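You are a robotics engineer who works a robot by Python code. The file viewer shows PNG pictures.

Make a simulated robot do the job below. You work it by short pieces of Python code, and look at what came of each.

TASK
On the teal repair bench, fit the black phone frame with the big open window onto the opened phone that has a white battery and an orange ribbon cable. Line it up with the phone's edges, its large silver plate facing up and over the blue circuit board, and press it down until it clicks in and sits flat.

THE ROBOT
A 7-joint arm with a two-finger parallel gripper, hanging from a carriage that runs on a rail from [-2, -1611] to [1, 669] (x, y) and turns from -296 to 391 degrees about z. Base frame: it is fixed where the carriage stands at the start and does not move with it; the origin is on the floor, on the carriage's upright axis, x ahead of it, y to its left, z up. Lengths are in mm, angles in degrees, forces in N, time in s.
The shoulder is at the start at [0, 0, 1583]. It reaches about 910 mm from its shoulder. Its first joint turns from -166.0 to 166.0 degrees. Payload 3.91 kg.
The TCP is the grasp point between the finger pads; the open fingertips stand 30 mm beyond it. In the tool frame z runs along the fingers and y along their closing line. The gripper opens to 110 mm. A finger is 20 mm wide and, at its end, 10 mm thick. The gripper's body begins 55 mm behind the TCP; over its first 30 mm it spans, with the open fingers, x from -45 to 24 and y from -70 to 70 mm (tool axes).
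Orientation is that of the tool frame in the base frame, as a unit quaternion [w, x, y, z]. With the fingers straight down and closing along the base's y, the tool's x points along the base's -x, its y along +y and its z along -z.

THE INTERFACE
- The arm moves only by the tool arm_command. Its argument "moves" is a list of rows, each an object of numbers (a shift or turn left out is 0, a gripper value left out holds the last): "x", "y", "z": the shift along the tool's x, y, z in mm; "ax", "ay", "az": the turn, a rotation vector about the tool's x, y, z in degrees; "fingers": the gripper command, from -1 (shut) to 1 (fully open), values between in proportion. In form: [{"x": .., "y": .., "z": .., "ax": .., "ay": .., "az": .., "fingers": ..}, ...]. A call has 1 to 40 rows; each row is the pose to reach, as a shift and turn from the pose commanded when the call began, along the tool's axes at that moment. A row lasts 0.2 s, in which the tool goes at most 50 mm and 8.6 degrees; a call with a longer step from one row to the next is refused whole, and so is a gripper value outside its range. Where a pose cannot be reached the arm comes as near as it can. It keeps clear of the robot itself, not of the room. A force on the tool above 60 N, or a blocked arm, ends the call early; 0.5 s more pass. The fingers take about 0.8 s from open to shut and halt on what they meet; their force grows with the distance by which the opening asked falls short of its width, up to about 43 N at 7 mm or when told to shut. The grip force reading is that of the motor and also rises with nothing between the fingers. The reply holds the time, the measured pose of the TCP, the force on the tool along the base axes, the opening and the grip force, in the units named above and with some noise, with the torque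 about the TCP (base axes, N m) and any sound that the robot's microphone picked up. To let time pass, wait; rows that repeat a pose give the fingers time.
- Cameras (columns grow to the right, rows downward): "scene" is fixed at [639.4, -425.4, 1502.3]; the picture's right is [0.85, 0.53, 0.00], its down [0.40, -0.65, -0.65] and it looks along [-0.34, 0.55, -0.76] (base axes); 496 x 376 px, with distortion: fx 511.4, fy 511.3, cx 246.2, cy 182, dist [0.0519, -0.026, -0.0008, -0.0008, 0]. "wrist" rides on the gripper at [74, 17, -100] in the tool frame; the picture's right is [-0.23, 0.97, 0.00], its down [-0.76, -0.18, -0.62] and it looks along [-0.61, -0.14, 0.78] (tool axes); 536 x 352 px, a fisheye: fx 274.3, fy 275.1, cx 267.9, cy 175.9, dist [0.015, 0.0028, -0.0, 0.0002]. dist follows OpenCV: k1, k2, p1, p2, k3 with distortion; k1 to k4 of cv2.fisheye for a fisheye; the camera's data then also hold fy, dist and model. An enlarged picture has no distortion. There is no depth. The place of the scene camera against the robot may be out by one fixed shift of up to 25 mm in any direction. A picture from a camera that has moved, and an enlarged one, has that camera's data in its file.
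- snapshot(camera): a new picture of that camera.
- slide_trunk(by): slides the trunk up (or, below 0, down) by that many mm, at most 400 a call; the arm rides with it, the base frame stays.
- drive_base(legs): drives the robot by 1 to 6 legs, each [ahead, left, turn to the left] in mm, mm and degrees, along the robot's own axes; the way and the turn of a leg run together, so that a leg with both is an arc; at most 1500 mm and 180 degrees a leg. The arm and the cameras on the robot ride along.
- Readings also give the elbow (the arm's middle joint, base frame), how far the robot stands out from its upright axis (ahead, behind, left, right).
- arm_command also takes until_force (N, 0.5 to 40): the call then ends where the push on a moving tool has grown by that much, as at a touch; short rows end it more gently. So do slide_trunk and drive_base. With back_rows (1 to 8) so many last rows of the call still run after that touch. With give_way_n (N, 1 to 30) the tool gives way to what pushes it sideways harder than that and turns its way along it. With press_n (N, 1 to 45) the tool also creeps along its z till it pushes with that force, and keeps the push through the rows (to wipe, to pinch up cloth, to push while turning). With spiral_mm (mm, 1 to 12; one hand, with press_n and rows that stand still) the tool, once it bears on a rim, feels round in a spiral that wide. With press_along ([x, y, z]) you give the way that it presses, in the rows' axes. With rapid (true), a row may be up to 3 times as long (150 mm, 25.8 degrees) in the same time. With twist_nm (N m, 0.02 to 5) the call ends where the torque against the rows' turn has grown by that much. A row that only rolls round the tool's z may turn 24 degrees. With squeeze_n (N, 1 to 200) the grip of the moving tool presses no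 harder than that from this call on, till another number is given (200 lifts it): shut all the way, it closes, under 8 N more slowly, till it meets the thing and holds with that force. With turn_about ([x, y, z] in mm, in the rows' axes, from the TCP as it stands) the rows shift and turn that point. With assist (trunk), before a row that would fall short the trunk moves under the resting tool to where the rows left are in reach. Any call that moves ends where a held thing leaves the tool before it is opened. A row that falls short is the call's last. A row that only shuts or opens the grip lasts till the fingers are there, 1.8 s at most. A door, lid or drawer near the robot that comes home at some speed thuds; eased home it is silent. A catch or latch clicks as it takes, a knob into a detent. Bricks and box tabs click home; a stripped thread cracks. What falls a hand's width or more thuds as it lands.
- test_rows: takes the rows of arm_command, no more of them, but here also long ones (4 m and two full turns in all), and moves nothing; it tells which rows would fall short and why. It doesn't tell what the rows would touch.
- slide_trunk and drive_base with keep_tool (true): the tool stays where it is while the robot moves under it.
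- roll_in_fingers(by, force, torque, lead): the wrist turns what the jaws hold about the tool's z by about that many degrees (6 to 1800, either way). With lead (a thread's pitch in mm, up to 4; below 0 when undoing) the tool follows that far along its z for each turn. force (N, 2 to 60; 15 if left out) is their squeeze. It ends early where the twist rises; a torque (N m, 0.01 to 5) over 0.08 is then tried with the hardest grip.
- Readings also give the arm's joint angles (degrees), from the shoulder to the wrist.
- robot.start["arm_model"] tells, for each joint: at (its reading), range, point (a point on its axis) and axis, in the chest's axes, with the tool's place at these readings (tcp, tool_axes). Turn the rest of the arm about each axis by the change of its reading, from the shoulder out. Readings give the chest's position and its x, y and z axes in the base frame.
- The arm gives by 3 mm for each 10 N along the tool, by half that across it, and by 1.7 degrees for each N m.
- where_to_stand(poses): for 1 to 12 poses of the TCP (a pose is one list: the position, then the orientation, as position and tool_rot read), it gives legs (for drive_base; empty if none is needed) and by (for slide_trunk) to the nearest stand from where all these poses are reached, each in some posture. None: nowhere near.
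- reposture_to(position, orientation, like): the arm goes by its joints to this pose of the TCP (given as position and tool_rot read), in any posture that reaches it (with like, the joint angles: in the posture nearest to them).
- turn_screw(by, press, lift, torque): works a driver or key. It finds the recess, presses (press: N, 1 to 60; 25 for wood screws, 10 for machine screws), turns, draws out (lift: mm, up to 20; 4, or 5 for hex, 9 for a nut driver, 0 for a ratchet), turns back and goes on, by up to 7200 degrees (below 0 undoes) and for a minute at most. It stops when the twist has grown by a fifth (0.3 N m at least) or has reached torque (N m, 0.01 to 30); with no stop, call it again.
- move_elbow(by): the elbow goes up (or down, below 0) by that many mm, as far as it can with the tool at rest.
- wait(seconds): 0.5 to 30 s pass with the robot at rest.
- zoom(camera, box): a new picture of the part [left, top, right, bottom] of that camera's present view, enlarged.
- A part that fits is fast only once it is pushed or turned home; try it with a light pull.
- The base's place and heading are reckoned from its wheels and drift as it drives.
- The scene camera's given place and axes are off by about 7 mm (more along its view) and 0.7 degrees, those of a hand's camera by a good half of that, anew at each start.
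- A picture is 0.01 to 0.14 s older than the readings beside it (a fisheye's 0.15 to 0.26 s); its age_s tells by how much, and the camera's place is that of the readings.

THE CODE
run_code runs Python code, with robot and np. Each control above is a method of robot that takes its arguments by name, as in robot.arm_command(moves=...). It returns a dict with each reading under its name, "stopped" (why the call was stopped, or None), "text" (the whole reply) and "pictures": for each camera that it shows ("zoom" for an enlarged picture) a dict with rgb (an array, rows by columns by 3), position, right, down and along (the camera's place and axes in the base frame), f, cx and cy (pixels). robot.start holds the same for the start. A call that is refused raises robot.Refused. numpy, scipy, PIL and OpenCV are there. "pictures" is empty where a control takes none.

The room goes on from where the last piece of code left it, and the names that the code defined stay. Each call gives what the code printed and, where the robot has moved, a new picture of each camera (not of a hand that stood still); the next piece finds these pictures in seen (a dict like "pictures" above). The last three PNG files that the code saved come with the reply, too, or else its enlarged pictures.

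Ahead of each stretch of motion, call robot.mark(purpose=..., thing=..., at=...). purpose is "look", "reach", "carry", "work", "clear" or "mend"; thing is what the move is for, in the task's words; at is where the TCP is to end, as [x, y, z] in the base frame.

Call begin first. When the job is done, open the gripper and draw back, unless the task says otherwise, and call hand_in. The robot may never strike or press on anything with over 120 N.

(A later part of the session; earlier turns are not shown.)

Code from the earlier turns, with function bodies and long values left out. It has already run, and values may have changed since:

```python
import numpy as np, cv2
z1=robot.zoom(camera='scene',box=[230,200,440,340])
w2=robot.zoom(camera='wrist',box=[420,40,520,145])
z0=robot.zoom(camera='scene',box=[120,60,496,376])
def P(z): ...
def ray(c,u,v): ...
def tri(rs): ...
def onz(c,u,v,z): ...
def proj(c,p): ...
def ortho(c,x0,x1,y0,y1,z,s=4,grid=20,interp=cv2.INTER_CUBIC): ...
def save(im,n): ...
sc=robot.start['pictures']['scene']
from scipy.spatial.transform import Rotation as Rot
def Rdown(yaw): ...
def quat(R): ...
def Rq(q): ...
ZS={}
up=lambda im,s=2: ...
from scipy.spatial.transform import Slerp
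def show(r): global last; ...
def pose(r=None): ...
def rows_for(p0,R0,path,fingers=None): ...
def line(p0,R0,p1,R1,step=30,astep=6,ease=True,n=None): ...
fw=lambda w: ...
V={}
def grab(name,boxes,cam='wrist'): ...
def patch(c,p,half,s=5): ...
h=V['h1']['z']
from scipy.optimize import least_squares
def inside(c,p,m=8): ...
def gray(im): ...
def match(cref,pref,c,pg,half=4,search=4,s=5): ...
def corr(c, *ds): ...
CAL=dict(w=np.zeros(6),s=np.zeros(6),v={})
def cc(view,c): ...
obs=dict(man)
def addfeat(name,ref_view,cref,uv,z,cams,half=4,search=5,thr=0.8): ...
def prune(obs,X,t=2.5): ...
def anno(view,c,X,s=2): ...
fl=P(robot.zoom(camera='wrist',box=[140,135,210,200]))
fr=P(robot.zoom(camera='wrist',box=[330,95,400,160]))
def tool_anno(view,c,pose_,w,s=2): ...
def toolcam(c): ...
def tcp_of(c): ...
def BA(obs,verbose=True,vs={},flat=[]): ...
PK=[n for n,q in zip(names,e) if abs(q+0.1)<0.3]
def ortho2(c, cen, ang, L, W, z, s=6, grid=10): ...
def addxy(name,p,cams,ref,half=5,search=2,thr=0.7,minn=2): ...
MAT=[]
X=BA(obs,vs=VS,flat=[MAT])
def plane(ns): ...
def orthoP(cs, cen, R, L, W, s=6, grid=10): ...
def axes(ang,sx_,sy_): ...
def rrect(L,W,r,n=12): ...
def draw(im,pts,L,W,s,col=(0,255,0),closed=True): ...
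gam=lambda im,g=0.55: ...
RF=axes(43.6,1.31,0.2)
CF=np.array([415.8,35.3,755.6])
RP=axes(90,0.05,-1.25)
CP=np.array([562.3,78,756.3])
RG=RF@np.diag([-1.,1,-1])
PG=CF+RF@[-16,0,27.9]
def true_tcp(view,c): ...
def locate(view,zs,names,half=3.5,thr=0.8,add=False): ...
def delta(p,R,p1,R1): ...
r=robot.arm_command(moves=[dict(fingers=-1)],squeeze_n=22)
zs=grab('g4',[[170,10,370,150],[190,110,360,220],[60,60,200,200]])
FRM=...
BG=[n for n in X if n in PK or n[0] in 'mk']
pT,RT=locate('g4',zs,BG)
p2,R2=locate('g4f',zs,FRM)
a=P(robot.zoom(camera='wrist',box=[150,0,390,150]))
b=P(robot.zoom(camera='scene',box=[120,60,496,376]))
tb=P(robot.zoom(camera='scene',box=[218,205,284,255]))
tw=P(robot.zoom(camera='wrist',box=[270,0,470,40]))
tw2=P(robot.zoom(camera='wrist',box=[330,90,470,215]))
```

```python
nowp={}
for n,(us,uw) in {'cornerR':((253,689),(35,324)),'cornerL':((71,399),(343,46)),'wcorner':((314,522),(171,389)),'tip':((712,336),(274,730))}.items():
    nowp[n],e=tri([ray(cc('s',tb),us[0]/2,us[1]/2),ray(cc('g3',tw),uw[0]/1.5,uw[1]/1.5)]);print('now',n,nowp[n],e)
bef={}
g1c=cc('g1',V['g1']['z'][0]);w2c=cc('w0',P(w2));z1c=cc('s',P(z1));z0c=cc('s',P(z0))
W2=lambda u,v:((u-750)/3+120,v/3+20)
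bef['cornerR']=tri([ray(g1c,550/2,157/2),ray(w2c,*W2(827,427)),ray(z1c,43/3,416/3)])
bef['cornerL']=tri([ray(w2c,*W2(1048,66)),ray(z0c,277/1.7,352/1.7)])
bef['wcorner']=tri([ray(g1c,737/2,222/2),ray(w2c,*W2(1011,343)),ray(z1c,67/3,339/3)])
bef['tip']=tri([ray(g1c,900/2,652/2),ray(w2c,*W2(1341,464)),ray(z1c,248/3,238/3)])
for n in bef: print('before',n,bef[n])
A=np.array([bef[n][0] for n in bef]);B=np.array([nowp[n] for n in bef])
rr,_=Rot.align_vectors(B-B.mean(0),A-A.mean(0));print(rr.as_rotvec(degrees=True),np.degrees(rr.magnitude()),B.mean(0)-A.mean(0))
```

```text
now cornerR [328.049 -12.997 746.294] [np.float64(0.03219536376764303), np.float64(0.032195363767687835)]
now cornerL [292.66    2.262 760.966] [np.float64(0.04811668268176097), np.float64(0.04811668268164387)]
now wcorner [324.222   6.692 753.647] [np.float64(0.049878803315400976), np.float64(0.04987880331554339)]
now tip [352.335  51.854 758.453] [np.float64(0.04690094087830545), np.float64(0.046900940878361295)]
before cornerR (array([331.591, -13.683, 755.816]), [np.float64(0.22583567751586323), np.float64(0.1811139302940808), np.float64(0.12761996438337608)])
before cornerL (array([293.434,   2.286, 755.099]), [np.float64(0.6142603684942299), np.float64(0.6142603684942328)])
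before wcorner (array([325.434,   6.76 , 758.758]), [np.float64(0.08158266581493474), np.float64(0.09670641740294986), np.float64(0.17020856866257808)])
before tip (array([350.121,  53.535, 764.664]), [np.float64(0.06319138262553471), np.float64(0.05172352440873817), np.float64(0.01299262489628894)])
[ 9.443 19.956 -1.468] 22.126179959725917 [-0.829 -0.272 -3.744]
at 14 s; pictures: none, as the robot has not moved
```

```python
R_tf=R2.T@RF;t_tf=R2.T@(CF-p2)
Rz180=np.diag([-1.,-1,1])
def tool_for(hgt):
    Rf=RP@Rz180;R=Rf@R_tf.T;return CP+RP[:,2]*hgt-R@t_tf,R
pT,RT=true_tcp('g3',V['g3']['z'][0])
pH,RH=tool_for(26)
print(pH,[onz(cc('s',sc),*uv,746) for uv in ((470,232),(490,290))])
robot.mark(purpose='carry',thing='black phone frame',at=[float(a) for a in tool_for(3)[0]])
sl=Slerp([0,1],Rot.from_matrix([RT,RH]))
path=[(pT+np.array([0.7,-0.3,3]),RT),(pT+np.array([2,-0.8,11]),RT),(pT+np.array([4,-1,23]),RT)]
pa=path[-1][0];N=24
for i in range(1,N+1):
    t=i/N;s_=min(1,0.2*t+0.8*(3*t*t-2*t**3))
    p=pa+(pH-pa)*s_
    p[2]=np.interp(i,[0,1,2,3,N-7,N-4,N-2,N-1,N],[pa[2],820,827,830,830,pH[2]+8,pH[2]+2.5,pH[2]+0.7,pH[2]])
    path.append((p,sl(s_).as_matrix()))
rows=rows_for(pT,RT,path)
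t=robot.test_rows(moves=rows)['text'];print(t)
if 'every row' in t:
    r=robot.arm_command(moves=rows);show(r)
```

```text
[562.436  96.622 811.909] [array([665.187, 242.638, 746.   ]), array([726.127, 143.393, 746.   ])]
every row is in reach
time_s: 15.9
position: [424.7, 27.5, 831.0]
tool_rot: [0.016, -0.24, 0.971, -0.006]
contact_force: [-0.9, 0.8, 0.4]
moment: [0.01, -0.01, -0.02]
grip_width: 58.6
gripper_force: 0.1
joint angles: [5.5, 11.8, -25.5, 101.3, 4.4, -110.3, -6.6]
elbow: [105.0, -91.7, 939.4]
joints allow a turn about the tool's z of: [180.0, -220.0]
trunk travel left (down, up): [-206.0, 374.0]
robot x, y, heading: [0.9, -96.6, -0.4]
stands out: [471.0, 94.0, 186.0, 94.0]
chest position: [0.9, -96.3, 1283.9]
chest axes: [[1.0, -0.0017, 0.0001], [0.0017, 1.0, 0.0001], [-0.0001, -0.0001, 1.0]]
stopped in row 8: the held thing left the tool; the commanded pose is now the measured one
at 16 s; pictures: scene, wrist
```

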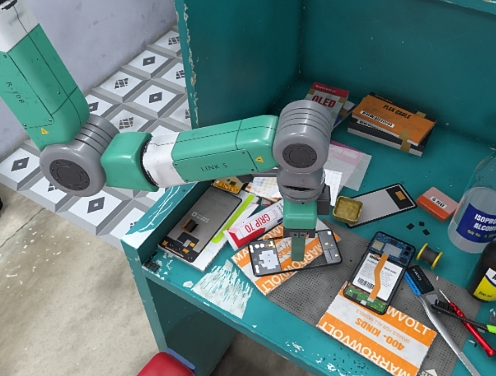

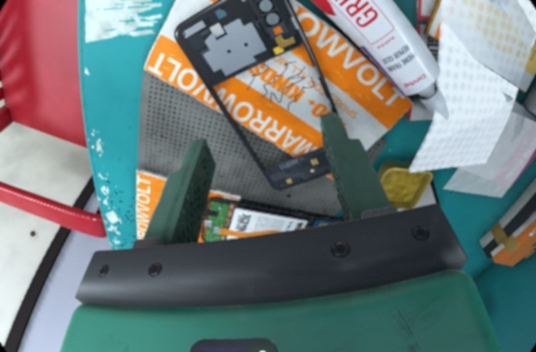

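```python
zs=grab('r1',[[160,0,340,118],[205,90,375,202],[125,70,235,180],[195,170,330,245],[110,160,190,245]])
fl2=P(robot.zoom(camera='wrist',box=[170,125,240,190]));fr2=P(robot.zoom(camera='wrist',box=[295,95,365,160]))
V['r1'].update(fl=fl2,fr=fr2)
save(up(fl2['rgb']),'a.png');save(up(fr2['rgb']),'b.png')
zz3=P(robot.zoom(camera='scene',box=[240,215,350,290]));zz4=P(robot.zoom(camera='scene',box=[262,222,335,275]))
save(up(np.hstack([zz3['rgb'],zz4['rgb']]),1.7),'c.png')
```

```text
at 18 s; pictures: a.png, b.png, c.png
```

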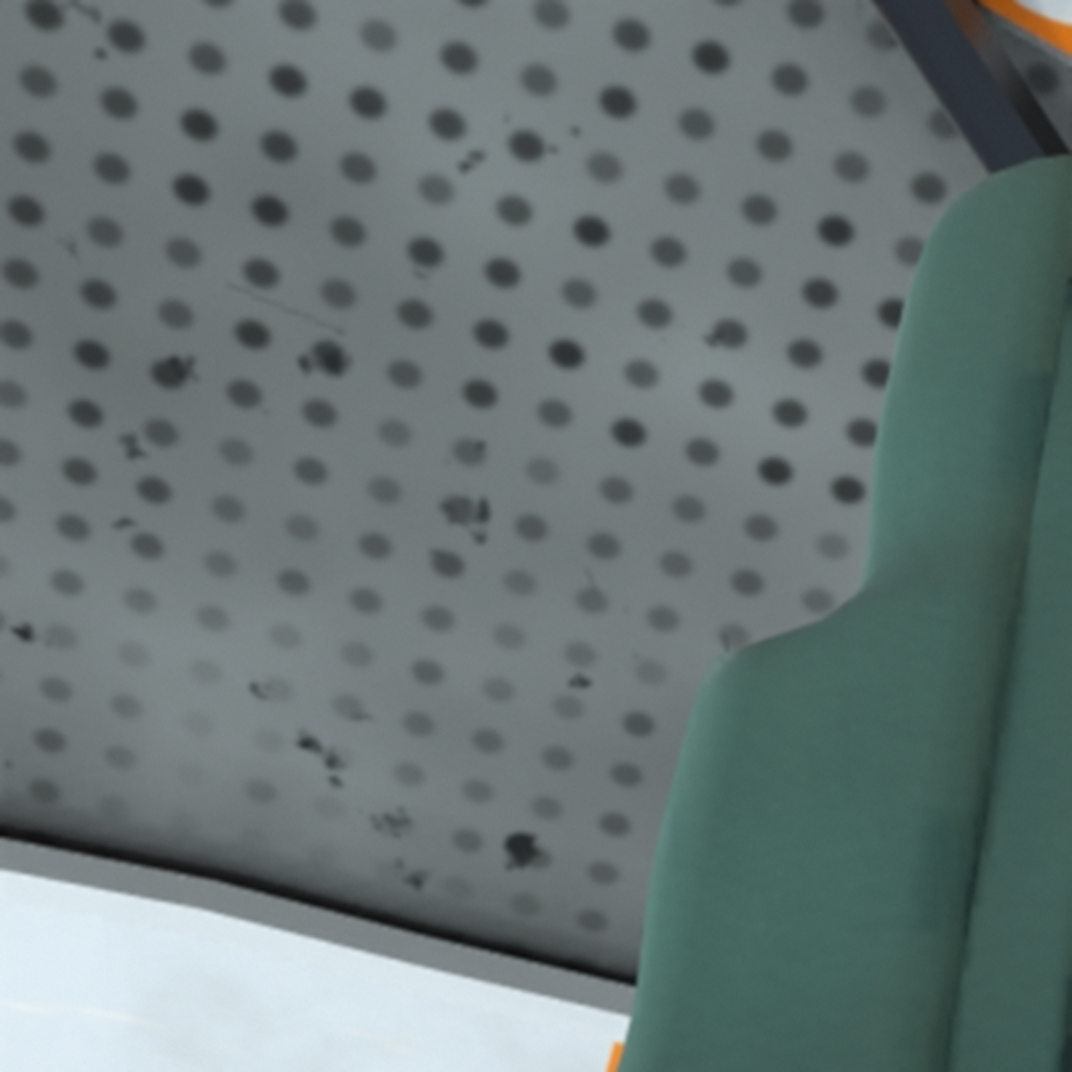

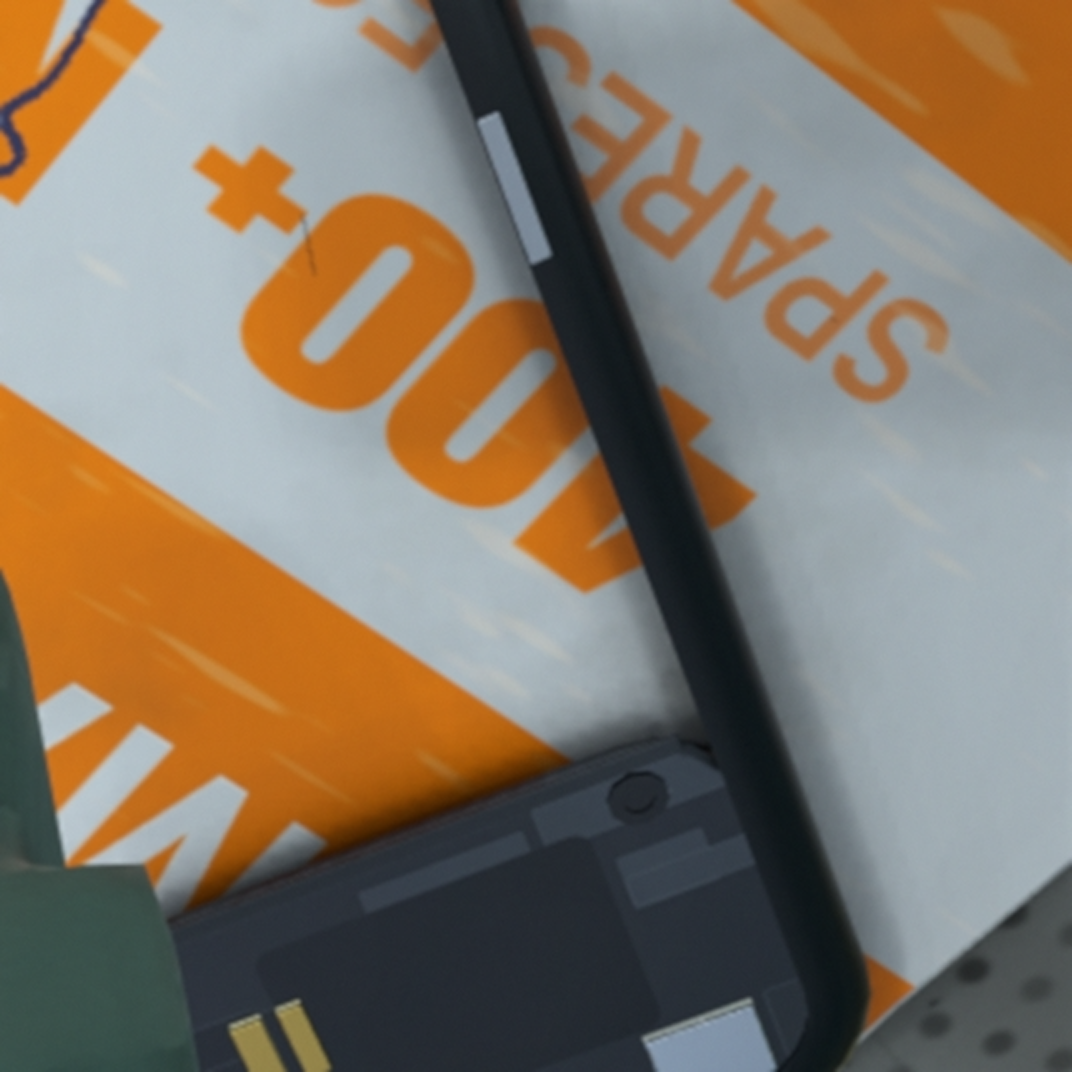

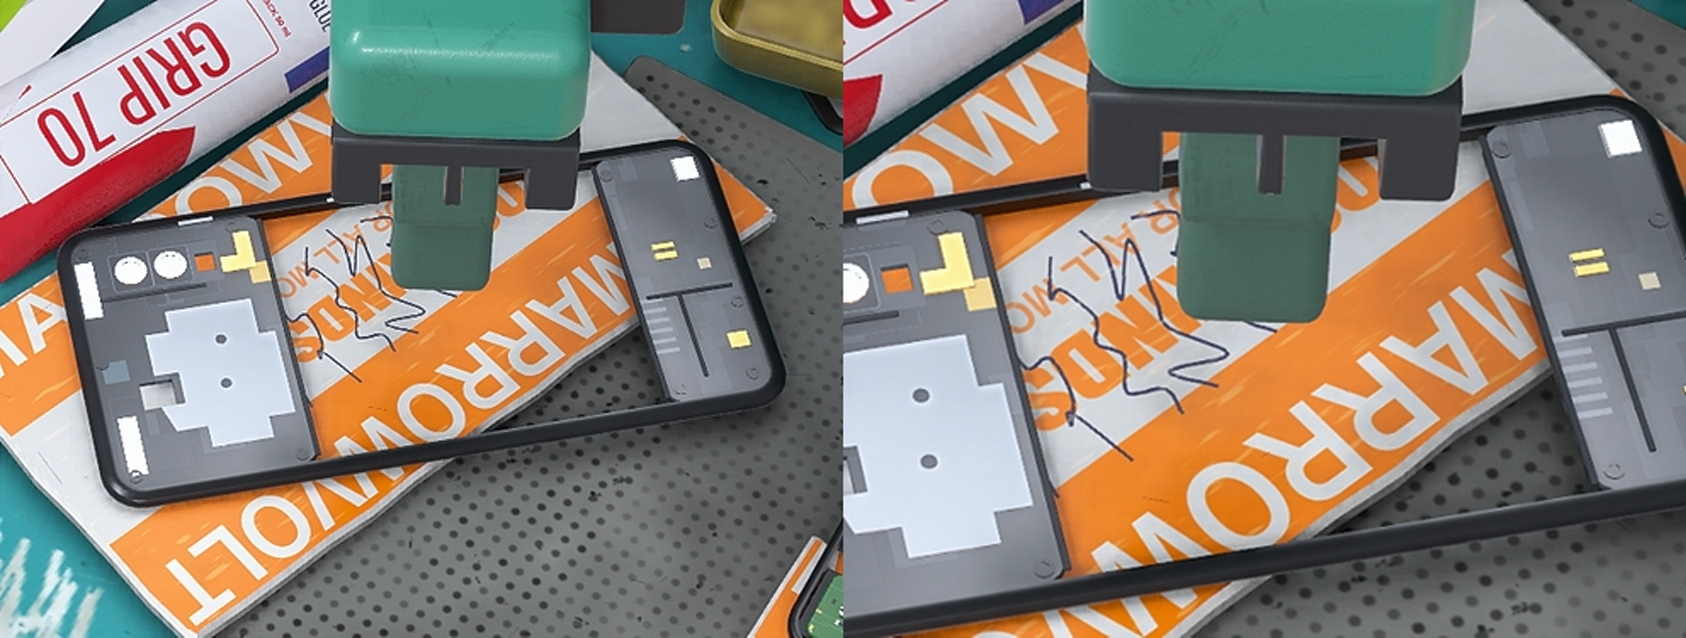

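```python
fc=P(robot.zoom(camera='wrist',box=[225,105,295,175]))
save(gam(up(fc['rgb']),0.7),'a.png')
pT,RT=locate('r1',zs,[n for n in X if n[0] in 'mpk'],add=True);print(pT,tcp_of(fc)[0])
save(tool_anno('s',zz4,(pT,RT),0),'b.png')
for c,uv in ((fl,(635/2,217/2)),(fl,(818/2,572/2)),(fr,(277/2,338/2)),(fr,(293/2,775/2))):
    print([onz(corr(toolcam(c),CAL['w']),*uv,z) for z in (30,33)])
```

```text
r1 n 14 med err 0.14947996262932706 d [ 1.576 -0.507  1.495 -0.16   0.262 -0.071]
[425.005  29.902 830.003] [424.723  27.607 831.279]
[array([  9.748, -48.229,  30.   ]), array([  8.168, -49.795,  33.   ])]
[array([ -9.373, -48.102,  30.   ]), array([-11.394, -49.666,  33.   ])]
[array([10.06 , 48.267, 30.   ]), array([ 8.487, 48.92 , 33.   ])]
[array([-10.778,  48.353,  30.   ]), array([-12.83 ,  49.008,  33.   ])]
at 18 s; pictures: a.png, b.png
```

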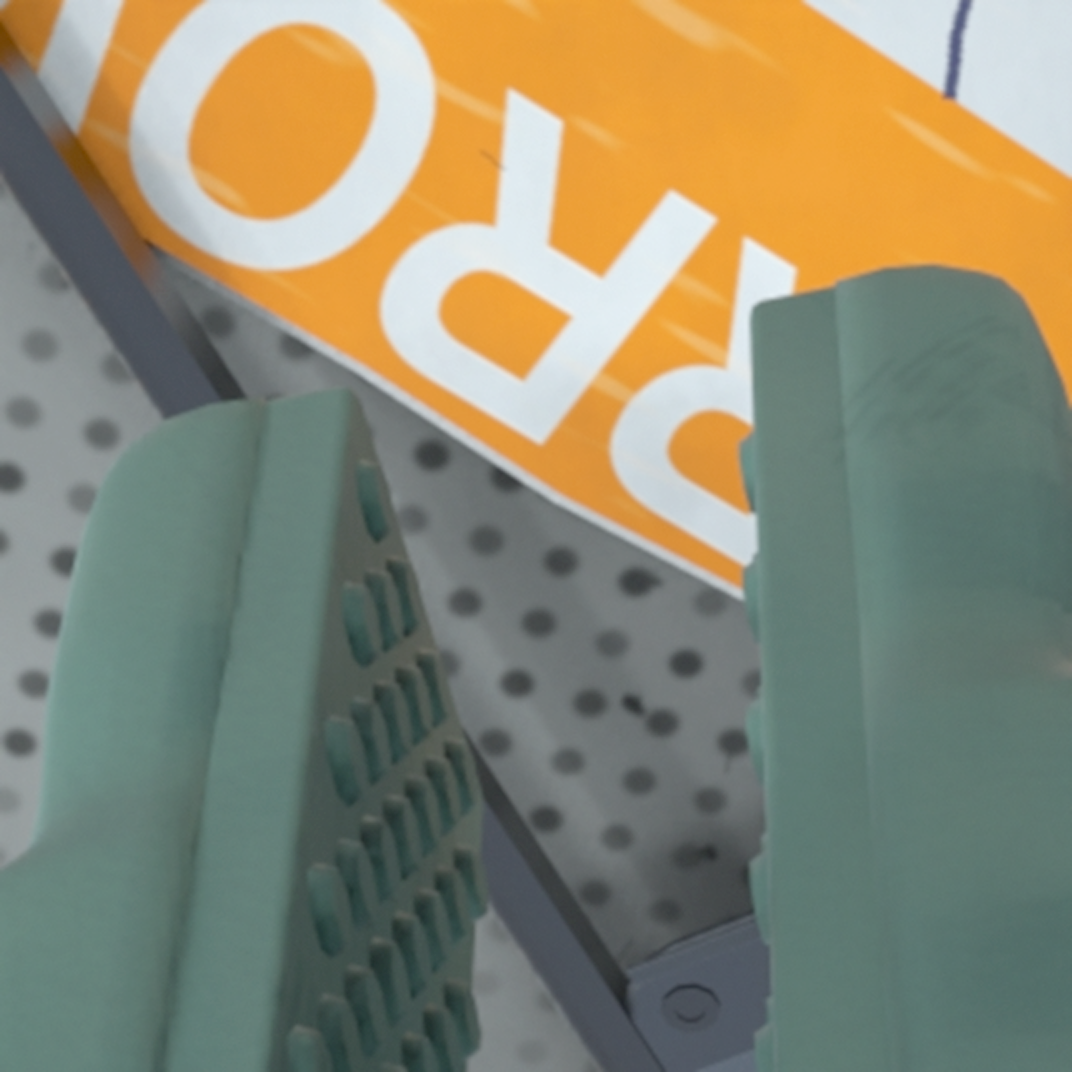

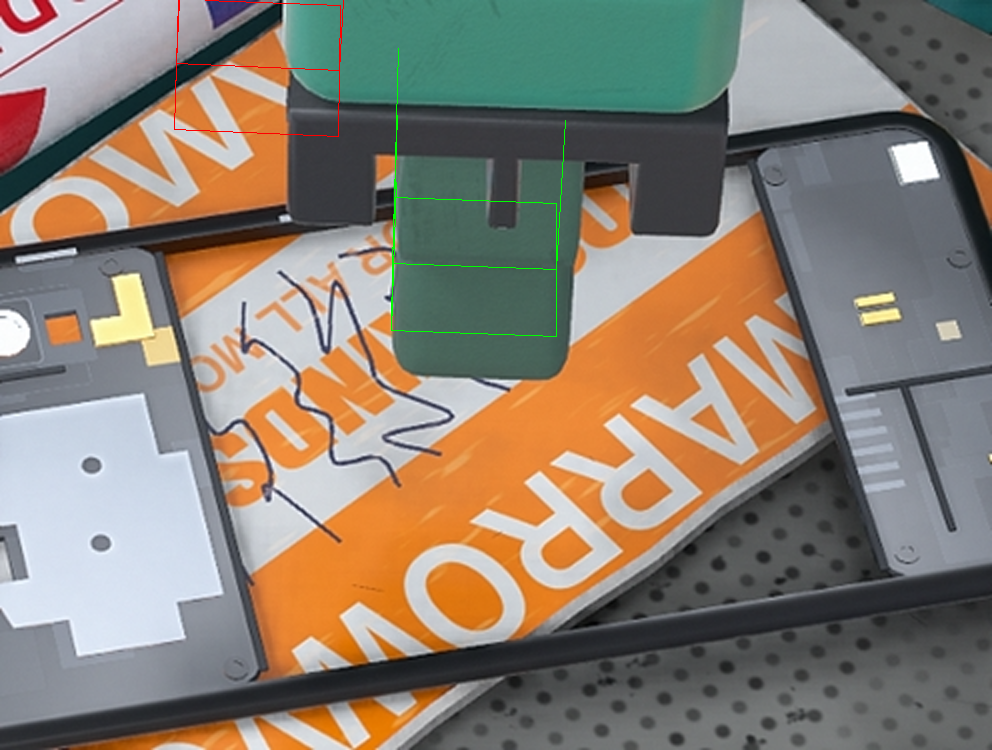

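```python
views=[('h1',h[0]),('g3',V['g3']['z'][1]),('pre',V['pre']['z'][0]),('w0',P(w2)),('s',ZS['f1'])]
rowsim=[]
for side in (-1,1):
    ims=[]
    for v,c in views:
        cen=CF+RF@[-12,side*35.25,0]
        c2=cc(v,c);d=RF.T@(c2['position']-cen);print(side,v,'dv/dz',d[1]/d[2])
        im=gam(orthoP([c2],cen,RF,5,6,s=30,grid=1),0.6);ims.append(im)
    rowsim.append(np.hstack(ims))
save(np.vstack(rowsim),'a.png')
print('packet level in frame coords',np.mean([(RF.T@(X[n]-CF))[2] for n in PK if n in X]))
for n in FRM: print(n,RF.T@(X[n]-CF))
```

```text
-1 h1 dv/dz 0.23737351895363157
-1 g3 dv/dz 0.4217718894221579
-1 pre dv/dz -0.17637868428572698
-1 w0 dv/dz -0.12979349646663746
-1 s dv/dz -0.6051459758973327
1 h1 dv/dz -0.1527561725352097
1 g3 dv/dz -0.11785866781073896
1 pre dv/dz -0.4893962052157582
1 w0 dv/dz -0.3398927524433666
1 s dv/dz -0.6993793162802289
packet level in frame coords -2.1012966728835187
dotA [-45.976 -10.191   0.901]
dotB [-44.87    0.786   1.884]
orange [-44.194  22.668   0.349]
yel [ 69.682 -20.146   1.082]
cream [67.974  1.334  0.755]
h0_1 [-64.757  -7.633  -0.081]
h0_2 [-64.861 -13.299   0.501]
h0_4 [-46.65  -10.438   0.98 ]
h0_5 [-56.627   6.147   0.593]
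h0_6 [-61.167   4.903   0.563]
h0_8 [-45.243   1.418   0.978]
h0_9 [-56.587  -6.346   0.327]
h0_12 [-56.57  -13.216   0.497]
h0_13 [-68.061 -29.812   0.965]
h0_15 [-71.4   -15.425   0.474]
h0_17 [-70.303  12.395   0.898]
h0_20 [-35.436   1.889   0.912]
h0_26 [-37.939 -21.222   1.052]
h0_27 [-36.189  29.095   0.408]
h0_34 [-36.634  10.355   0.952]
h0_47 [-52.705 -21.109   0.676]
h0_50 [-32.326  21.173   0.445]
h0_54 [-30.708  15.504   0.616]
h1_1 [67.87   1.908  0.799]
h1_28 [69.154 30.46   0.188]
h1_35 [57.703  7.813  0.483]
h1_40 [12.749 34.229  0.458]
h1_41 [-5.077 34.376  0.392]
h1_57 [19.871 34.086  0.533]
at 18 s; pictures: a.png
```

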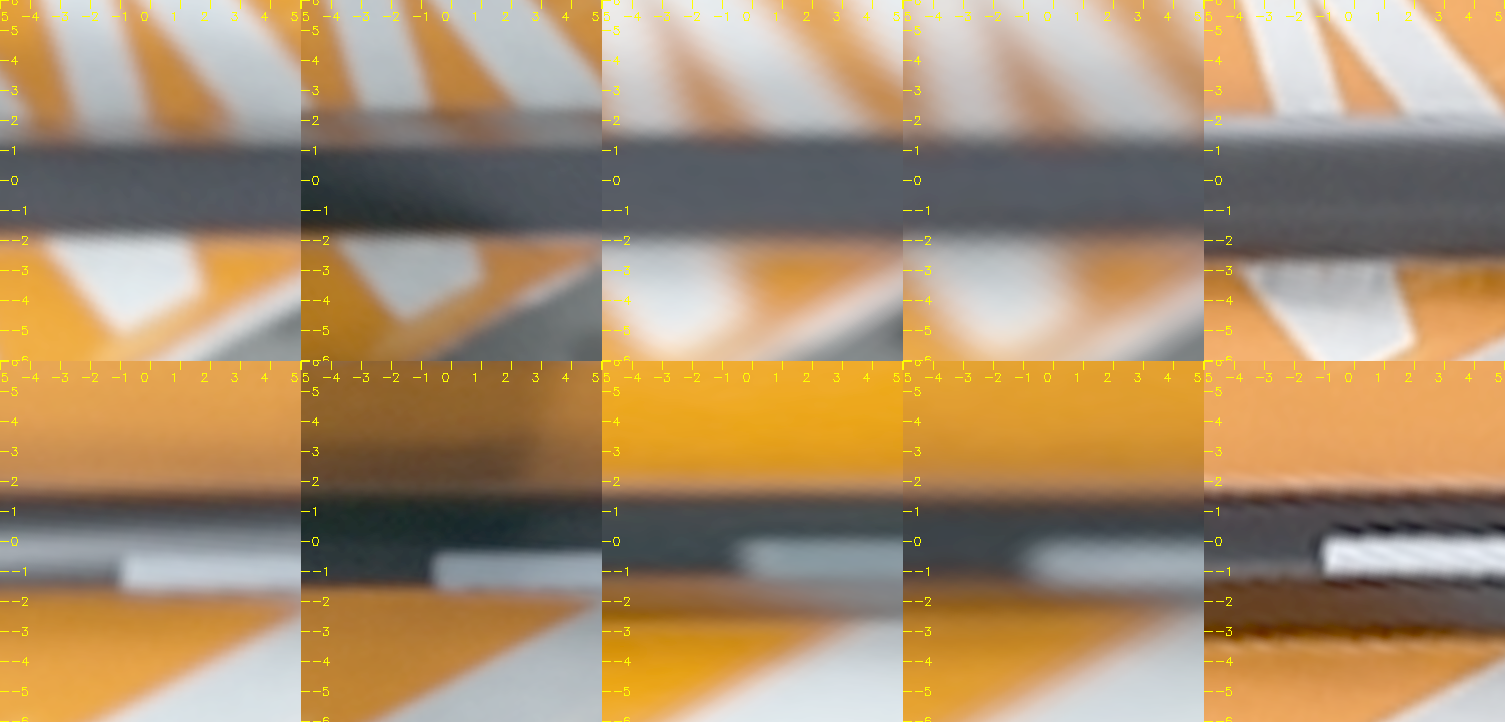

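```python
im=orthoP([cc('r1',c) for c in V['r1']['z']],CF,RF,95,65,s=8)
draw(im,rrect(155,73.5,9),95,65,8)
save(im,'a.png')
im=orthoP([cc('s',zz3)],CF,RF,95,65,s=8)
draw(im,rrect(155,73.5,9),95,65,8)
save(im,'b.png')
```

```text
at 18 s; pictures: a.png, b.png
```

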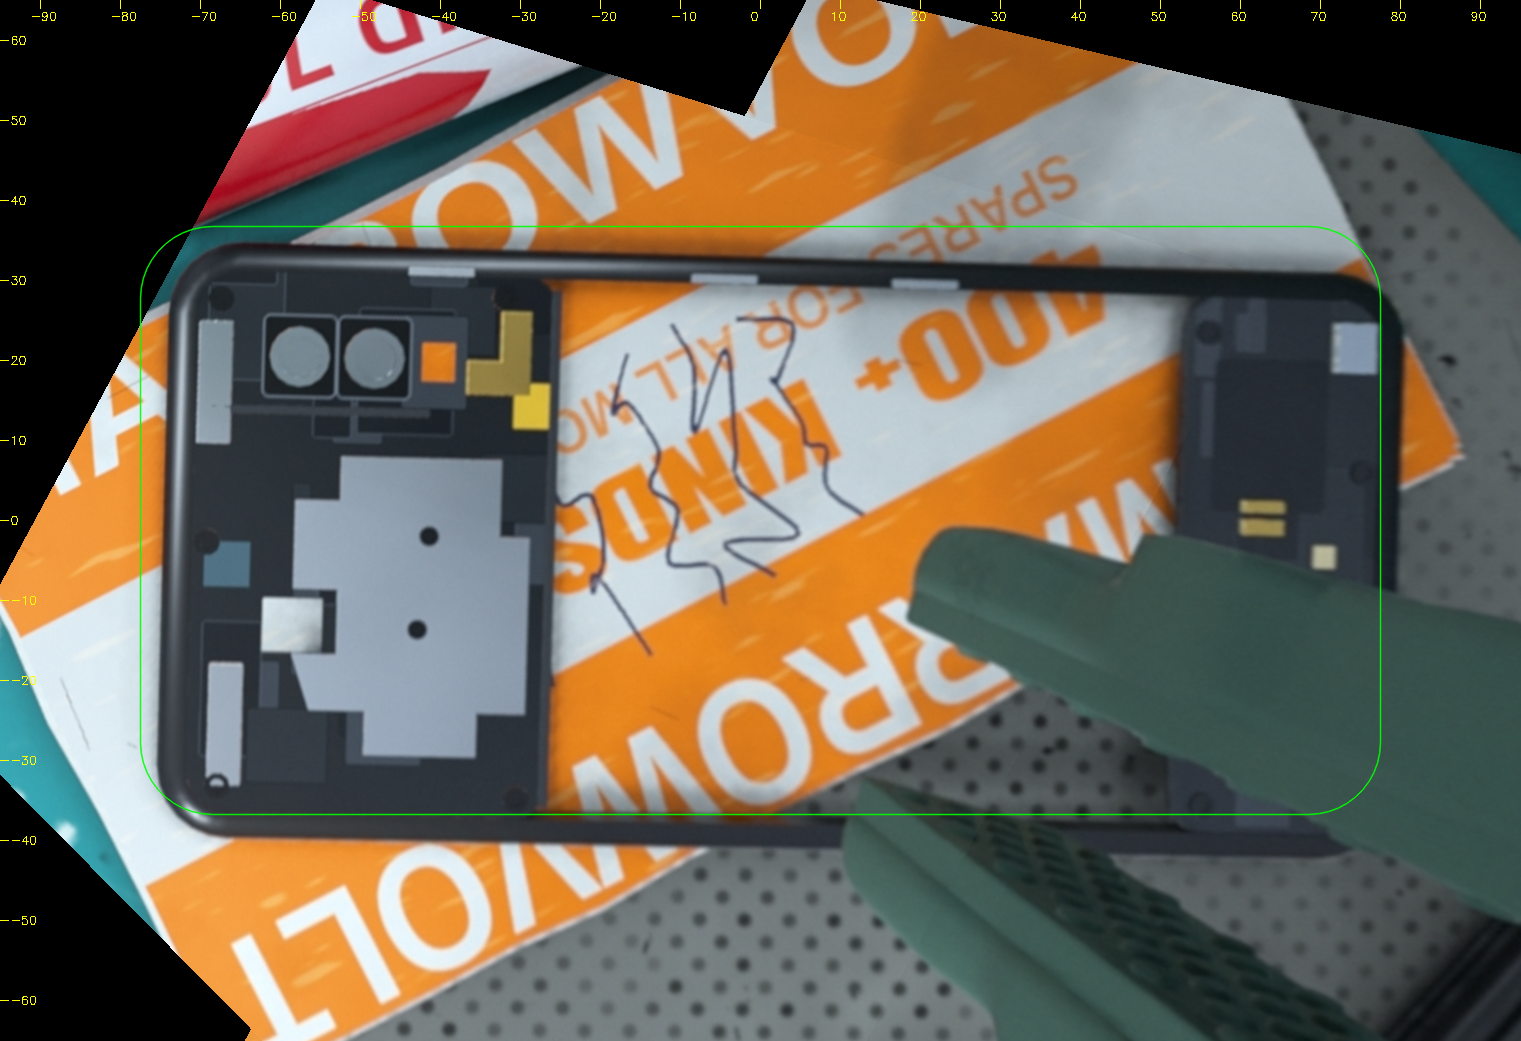

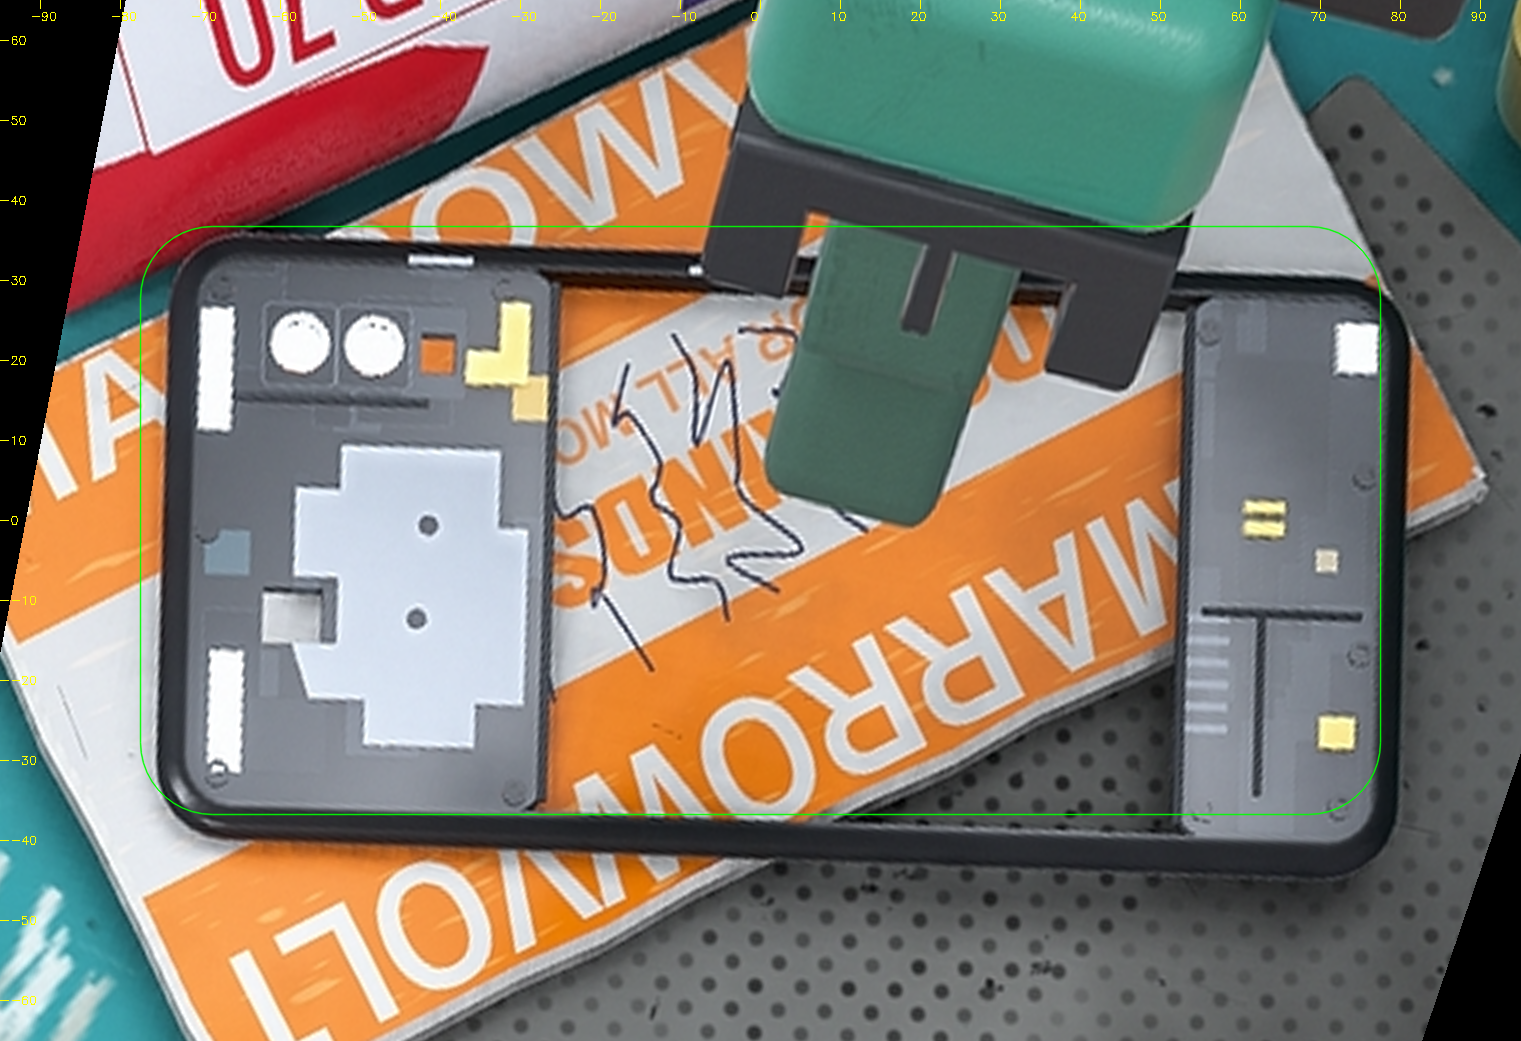

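```python
def moved_cam(c,Rm,tm):
    # camera as seen from an object that has moved by x->Rm x+tm
    c=dict(c);c['position']=Rm.T@(np.array(c['position'])-tm)
    for k in ('right','down','along'): c[k]=Rm.T@np.array(c[k])
    return c
def T_of(d,cen):
    Rm=Rot.from_rotvec(d[3:],degrees=True).as_matrix();return Rm,cen+d[:3]-Rm@cen
def track(names,camsets,d0,cen,half=3.5,thr=0.8,searches=(3,1.5)):
    d=np.array(d0,float)
    for search in searches:
        got=[]
        for k,cs in enumerate(camsets):
            mc=[moved_cam(c,*T_of(d,cen)) for c in cs]
            for n in names:
                if n not in X or n not in obs: continue
                v0,c0,uv0=obs[n][0];p=X[n];hf=6 if n[0]=='m' else half
                cor=p+np.array([[1,1,0],[1,-1,0],[-1,1,0],[-1,-1,0]])*hf
                for c,m_ in zip(cs,mc):
                    if inside(m_,cor,4):
                        q,s_=match(cc(v0,c0),onz(cc(v0,c0),*uv0,p[2]),m_,p,hf,search)
                        if s_>thr: got.append((n,c,q,k))
                        break
        def res(d):
            Rm,tm=T_of(d,cen);return np.concatenate([proj(c,Rm@X[n]+tm)[0]-q for n,c,q,k in got])
        sol=least_squares(res,d,loss='cauchy',f_scale=1.5);d=sol.x
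    e=np.linalg.norm(sol.fun.reshape(-1,2),axis=1)
    print('n',[sum(g[3]==k for g in got) for k in range(len(camsets))],'med',round(float(np.median(e)),2),'d',d)
    return d
sA=[P(robot.zoom(camera='scene',box=b)) for b in ([238,228,304,278],[285,220,351,270],[262,265,345,328],[325,228,400,290],[335,268,401,318])]
wA=V['r1']['z']
print('mat scene');track(MAT,[[cc('s',c) for c in sA]],np.zeros(6),np.array([484,27,748.35]),searches=(2,1))
print('mat wrist');track(MAT,[[cc('r1',c) for c in wA]],np.zeros(6),np.array([484,27,748.35]),searches=(2,1))
for nm,ns,d0 in (('frame',FRM,np.r_[RF@[3,-4,0],0,0,-1.5]),('packet',PK,np.r_[RF@[0,-3,0],0,0,-1])):
    print(nm)
    track(ns,[[cc('r1',c) for c in wA]],d0,CF)
    d=track(ns,[[cc('r1',c) for c in wA],[cc('s',c) for c in sA]],d0,CF)
    if nm=='frame': dF=d
    else: dK=d
```

```text
mat scene
n [15] med 0.14 d [ 0.12  -0.332  0.523  0.     0.092  0.04 ]
mat wrist
n [8] med 0.07 d [-0.019  0.02   0.018 -0.025 -0.019 -0.025]
frame
n [28] med 0.42 d [ 5.181 -0.846 -0.091 -0.356  1.02  -1.62 ]
n [28, 23] med 0.41 d [ 5.183 -0.844 -0.09  -0.304  1.051 -1.615]
packet
n [51] med 0.24 d [ 2.725 -1.597 -0.187 -0.282  1.168 -1.068]
n [51, 38] med 0.27 d [ 2.767 -1.599 -0.262 -0.102  1.363 -1.   ]
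at 18 s; pictures: 111_zoom.png, 112_zoom.png, 113_zoom.png
```

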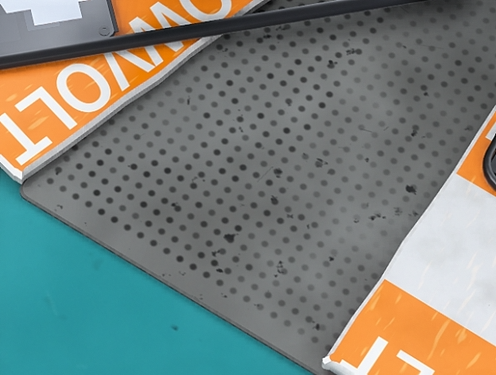

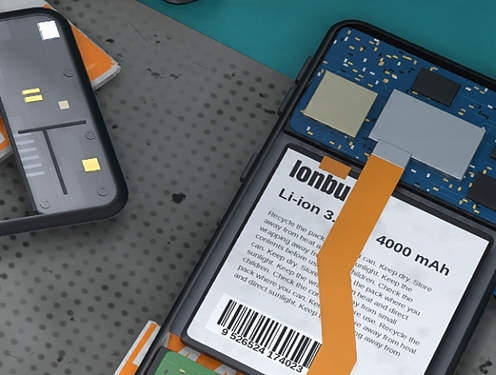

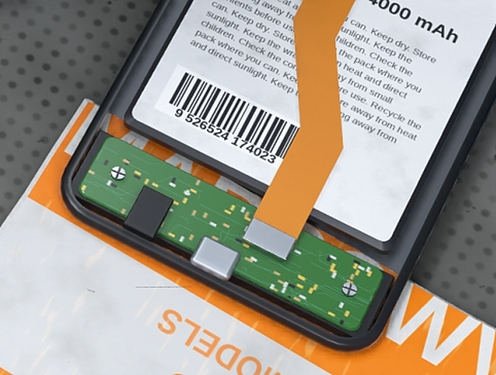

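```python
for v in ('g3','g4'):
    cs=[dict(cc('g3',c3),rgb=c['rgb']) for c3,c in zip(V['g3']['z'],V[v]['z'])]
    print(v,[ (c['f'],c['cx'],c['cy']) for c in V[v]['z']])
    for nm,ns,d0,cen in (('mat',MAT,np.zeros(6),PG-[0,0,30]),('frame',FRM,np.zeros(6),PG-[0,0,30]),('packet',PK,np.r_[RF@[0,-3,0],0,0,-1]*(v=='g4'),PG-[0,0,30])):
        print(nm,end=' ');track(ns,[cs],d0,cen,searches=(2,1.5))
save(np.vstack([gam(orthoP([dict(cc('g3',c3),rgb=c['rgb']) for c3,c in zip(V['g3']['z'],V[v]['z'])],CF,RF,85,48,s=8),0.7) for v in ('g3','g4')]),'a.png')
```

```text
g3 [(616.2, 261.5, 519.1), (821.8, 243.8, 303.0), (710.1, 715.6, 428.4)]
mat n [7] med 0.2 d [ 0.163  0.008 -0.028  0.024  0.087 -0.06 ]
frame n [25] med 0.51 d [ 0.035  0.014 -0.026 -0.074 -0.181 -0.04 ]
packet n [53] med 0.2 d [-0.002 -0.03  -0.003  0.061 -0.04   0.069]
g4 [(616.2, 261.5, 519.1), (821.8, 243.8, 303.0), (710.1, 715.6, 428.4)]
mat n [6] med 0.15 d [ 0.168 -0.121  0.037  0.098  0.18  -0.05 ]
frame n [25] med 0.55 d [ 0.358 -0.201  0.73   0.263 -0.173  0.276]
packet n [50] med 0.19 d [ 2.561 -1.484 -0.076  0.189  0.093 -1.025]
at 18 s; pictures: a.png
```

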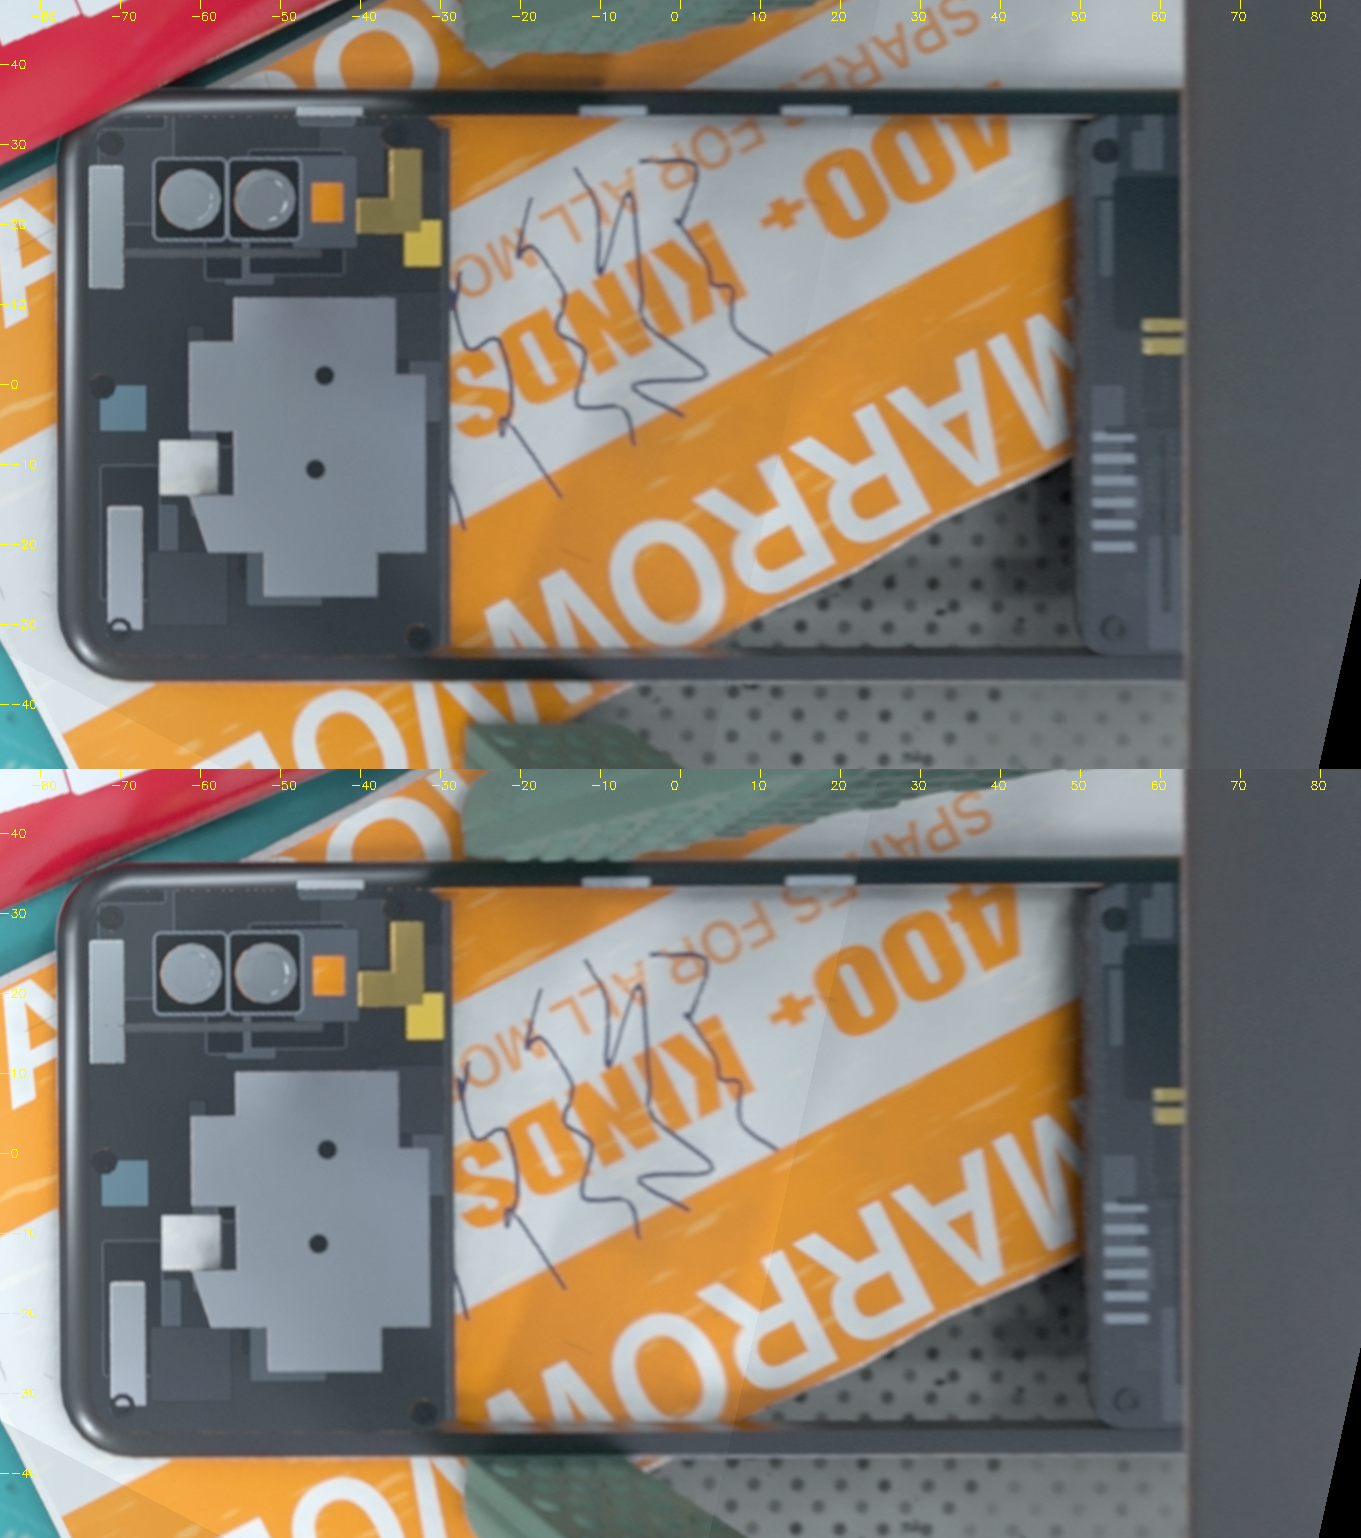

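```python
Rm,tm=T_of(dF,CF);CF2=Rm@CF+tm
RF2=axes(43.6-1.615,1.31,0.2);CF2[2]=CF[2]+0.1
RG=RF2@np.diag([-1.,1,-1]);PG=CF2+RF2@[-8,0,27.9+2.9];n_=RF2[:,2]
robot.mark(purpose='mend',thing='black phone frame',at=[float(a) for a in PG])
pT,RT=true_tcp('r1',V['r1']['z'][0])
path=line(pT,RT,PG+n_*6,RG,n=8)
r=robot.arm_command(moves=rows_for(pT,RT,path,fw(81)),squeeze_n=200);show(r)
BX=[[170,10,370,150],[190,110,360,220],[120,110,260,240]]
zs=grab('g5',BX)
CAL['v']['g5']=CAL['v']['g3'].copy()
def loc_obj(view,zs,names,d0):
    # pose of a moved object against the (roughly known) camera
    return track(names,[[cc(view,c) for c in zs]],d0,CF,searches=(4,1.5))
d=loc_obj('g5',zs,PK,dK)
pT,RT=true_tcp('g5',zs[0])
# correct the hand's pose by the packet's known pose
Ra,ta=T_of(d,CF);Rb,tb_=T_of(dK,CF);Rc=Rb@Ra.T
pT=Rc@(pT-ta)+tb_;RT=Rc@RT
print(pT,delta(pT,RT,PG,RG))
```

```text
time_s: 20.1
position: [414.1, 25.5, 792.8]
tool_rot: [0.011, -0.356, 0.934, -0.002]
contact_force: [0.0, 0.0, -0.5]
moment: [-0.03, -0.03, 0.03]
grip_width: 80.3
gripper_force: 0.1
joint angles: [7.3, 8.7, -26.7, 98.6, 3.8, -105.1, -21.7]
elbow: [85.5, -91.0, 935.7]
joints allow a turn about the tool's z of: [190.0, -150.0]
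trunk travel left (down, up): [-206.0, 374.0]
robot x, y, heading: [0.9, -96.6, -0.4]
stands out: [467.0, 94.0, 180.0, 94.0]
chest position: [0.7, -96.3, 1283.9]
chest axes: [[1.0, -0.0017, -0.0002], [0.0017, 1.0, 0.0], [0.0002, 0.0, 1.0]]
n [52] med 0.25 d [ 0.32  -1.56   0.268 -0.331  1.1   -0.889]
[414.809  27.841 793.671] [-0.292  1.207  7.336  0.516 -0.147 -0.236]
at 20 s; pictures: scene, wrist, 115_zoom.png, 116_zoom.png, 117_zoom.png
```

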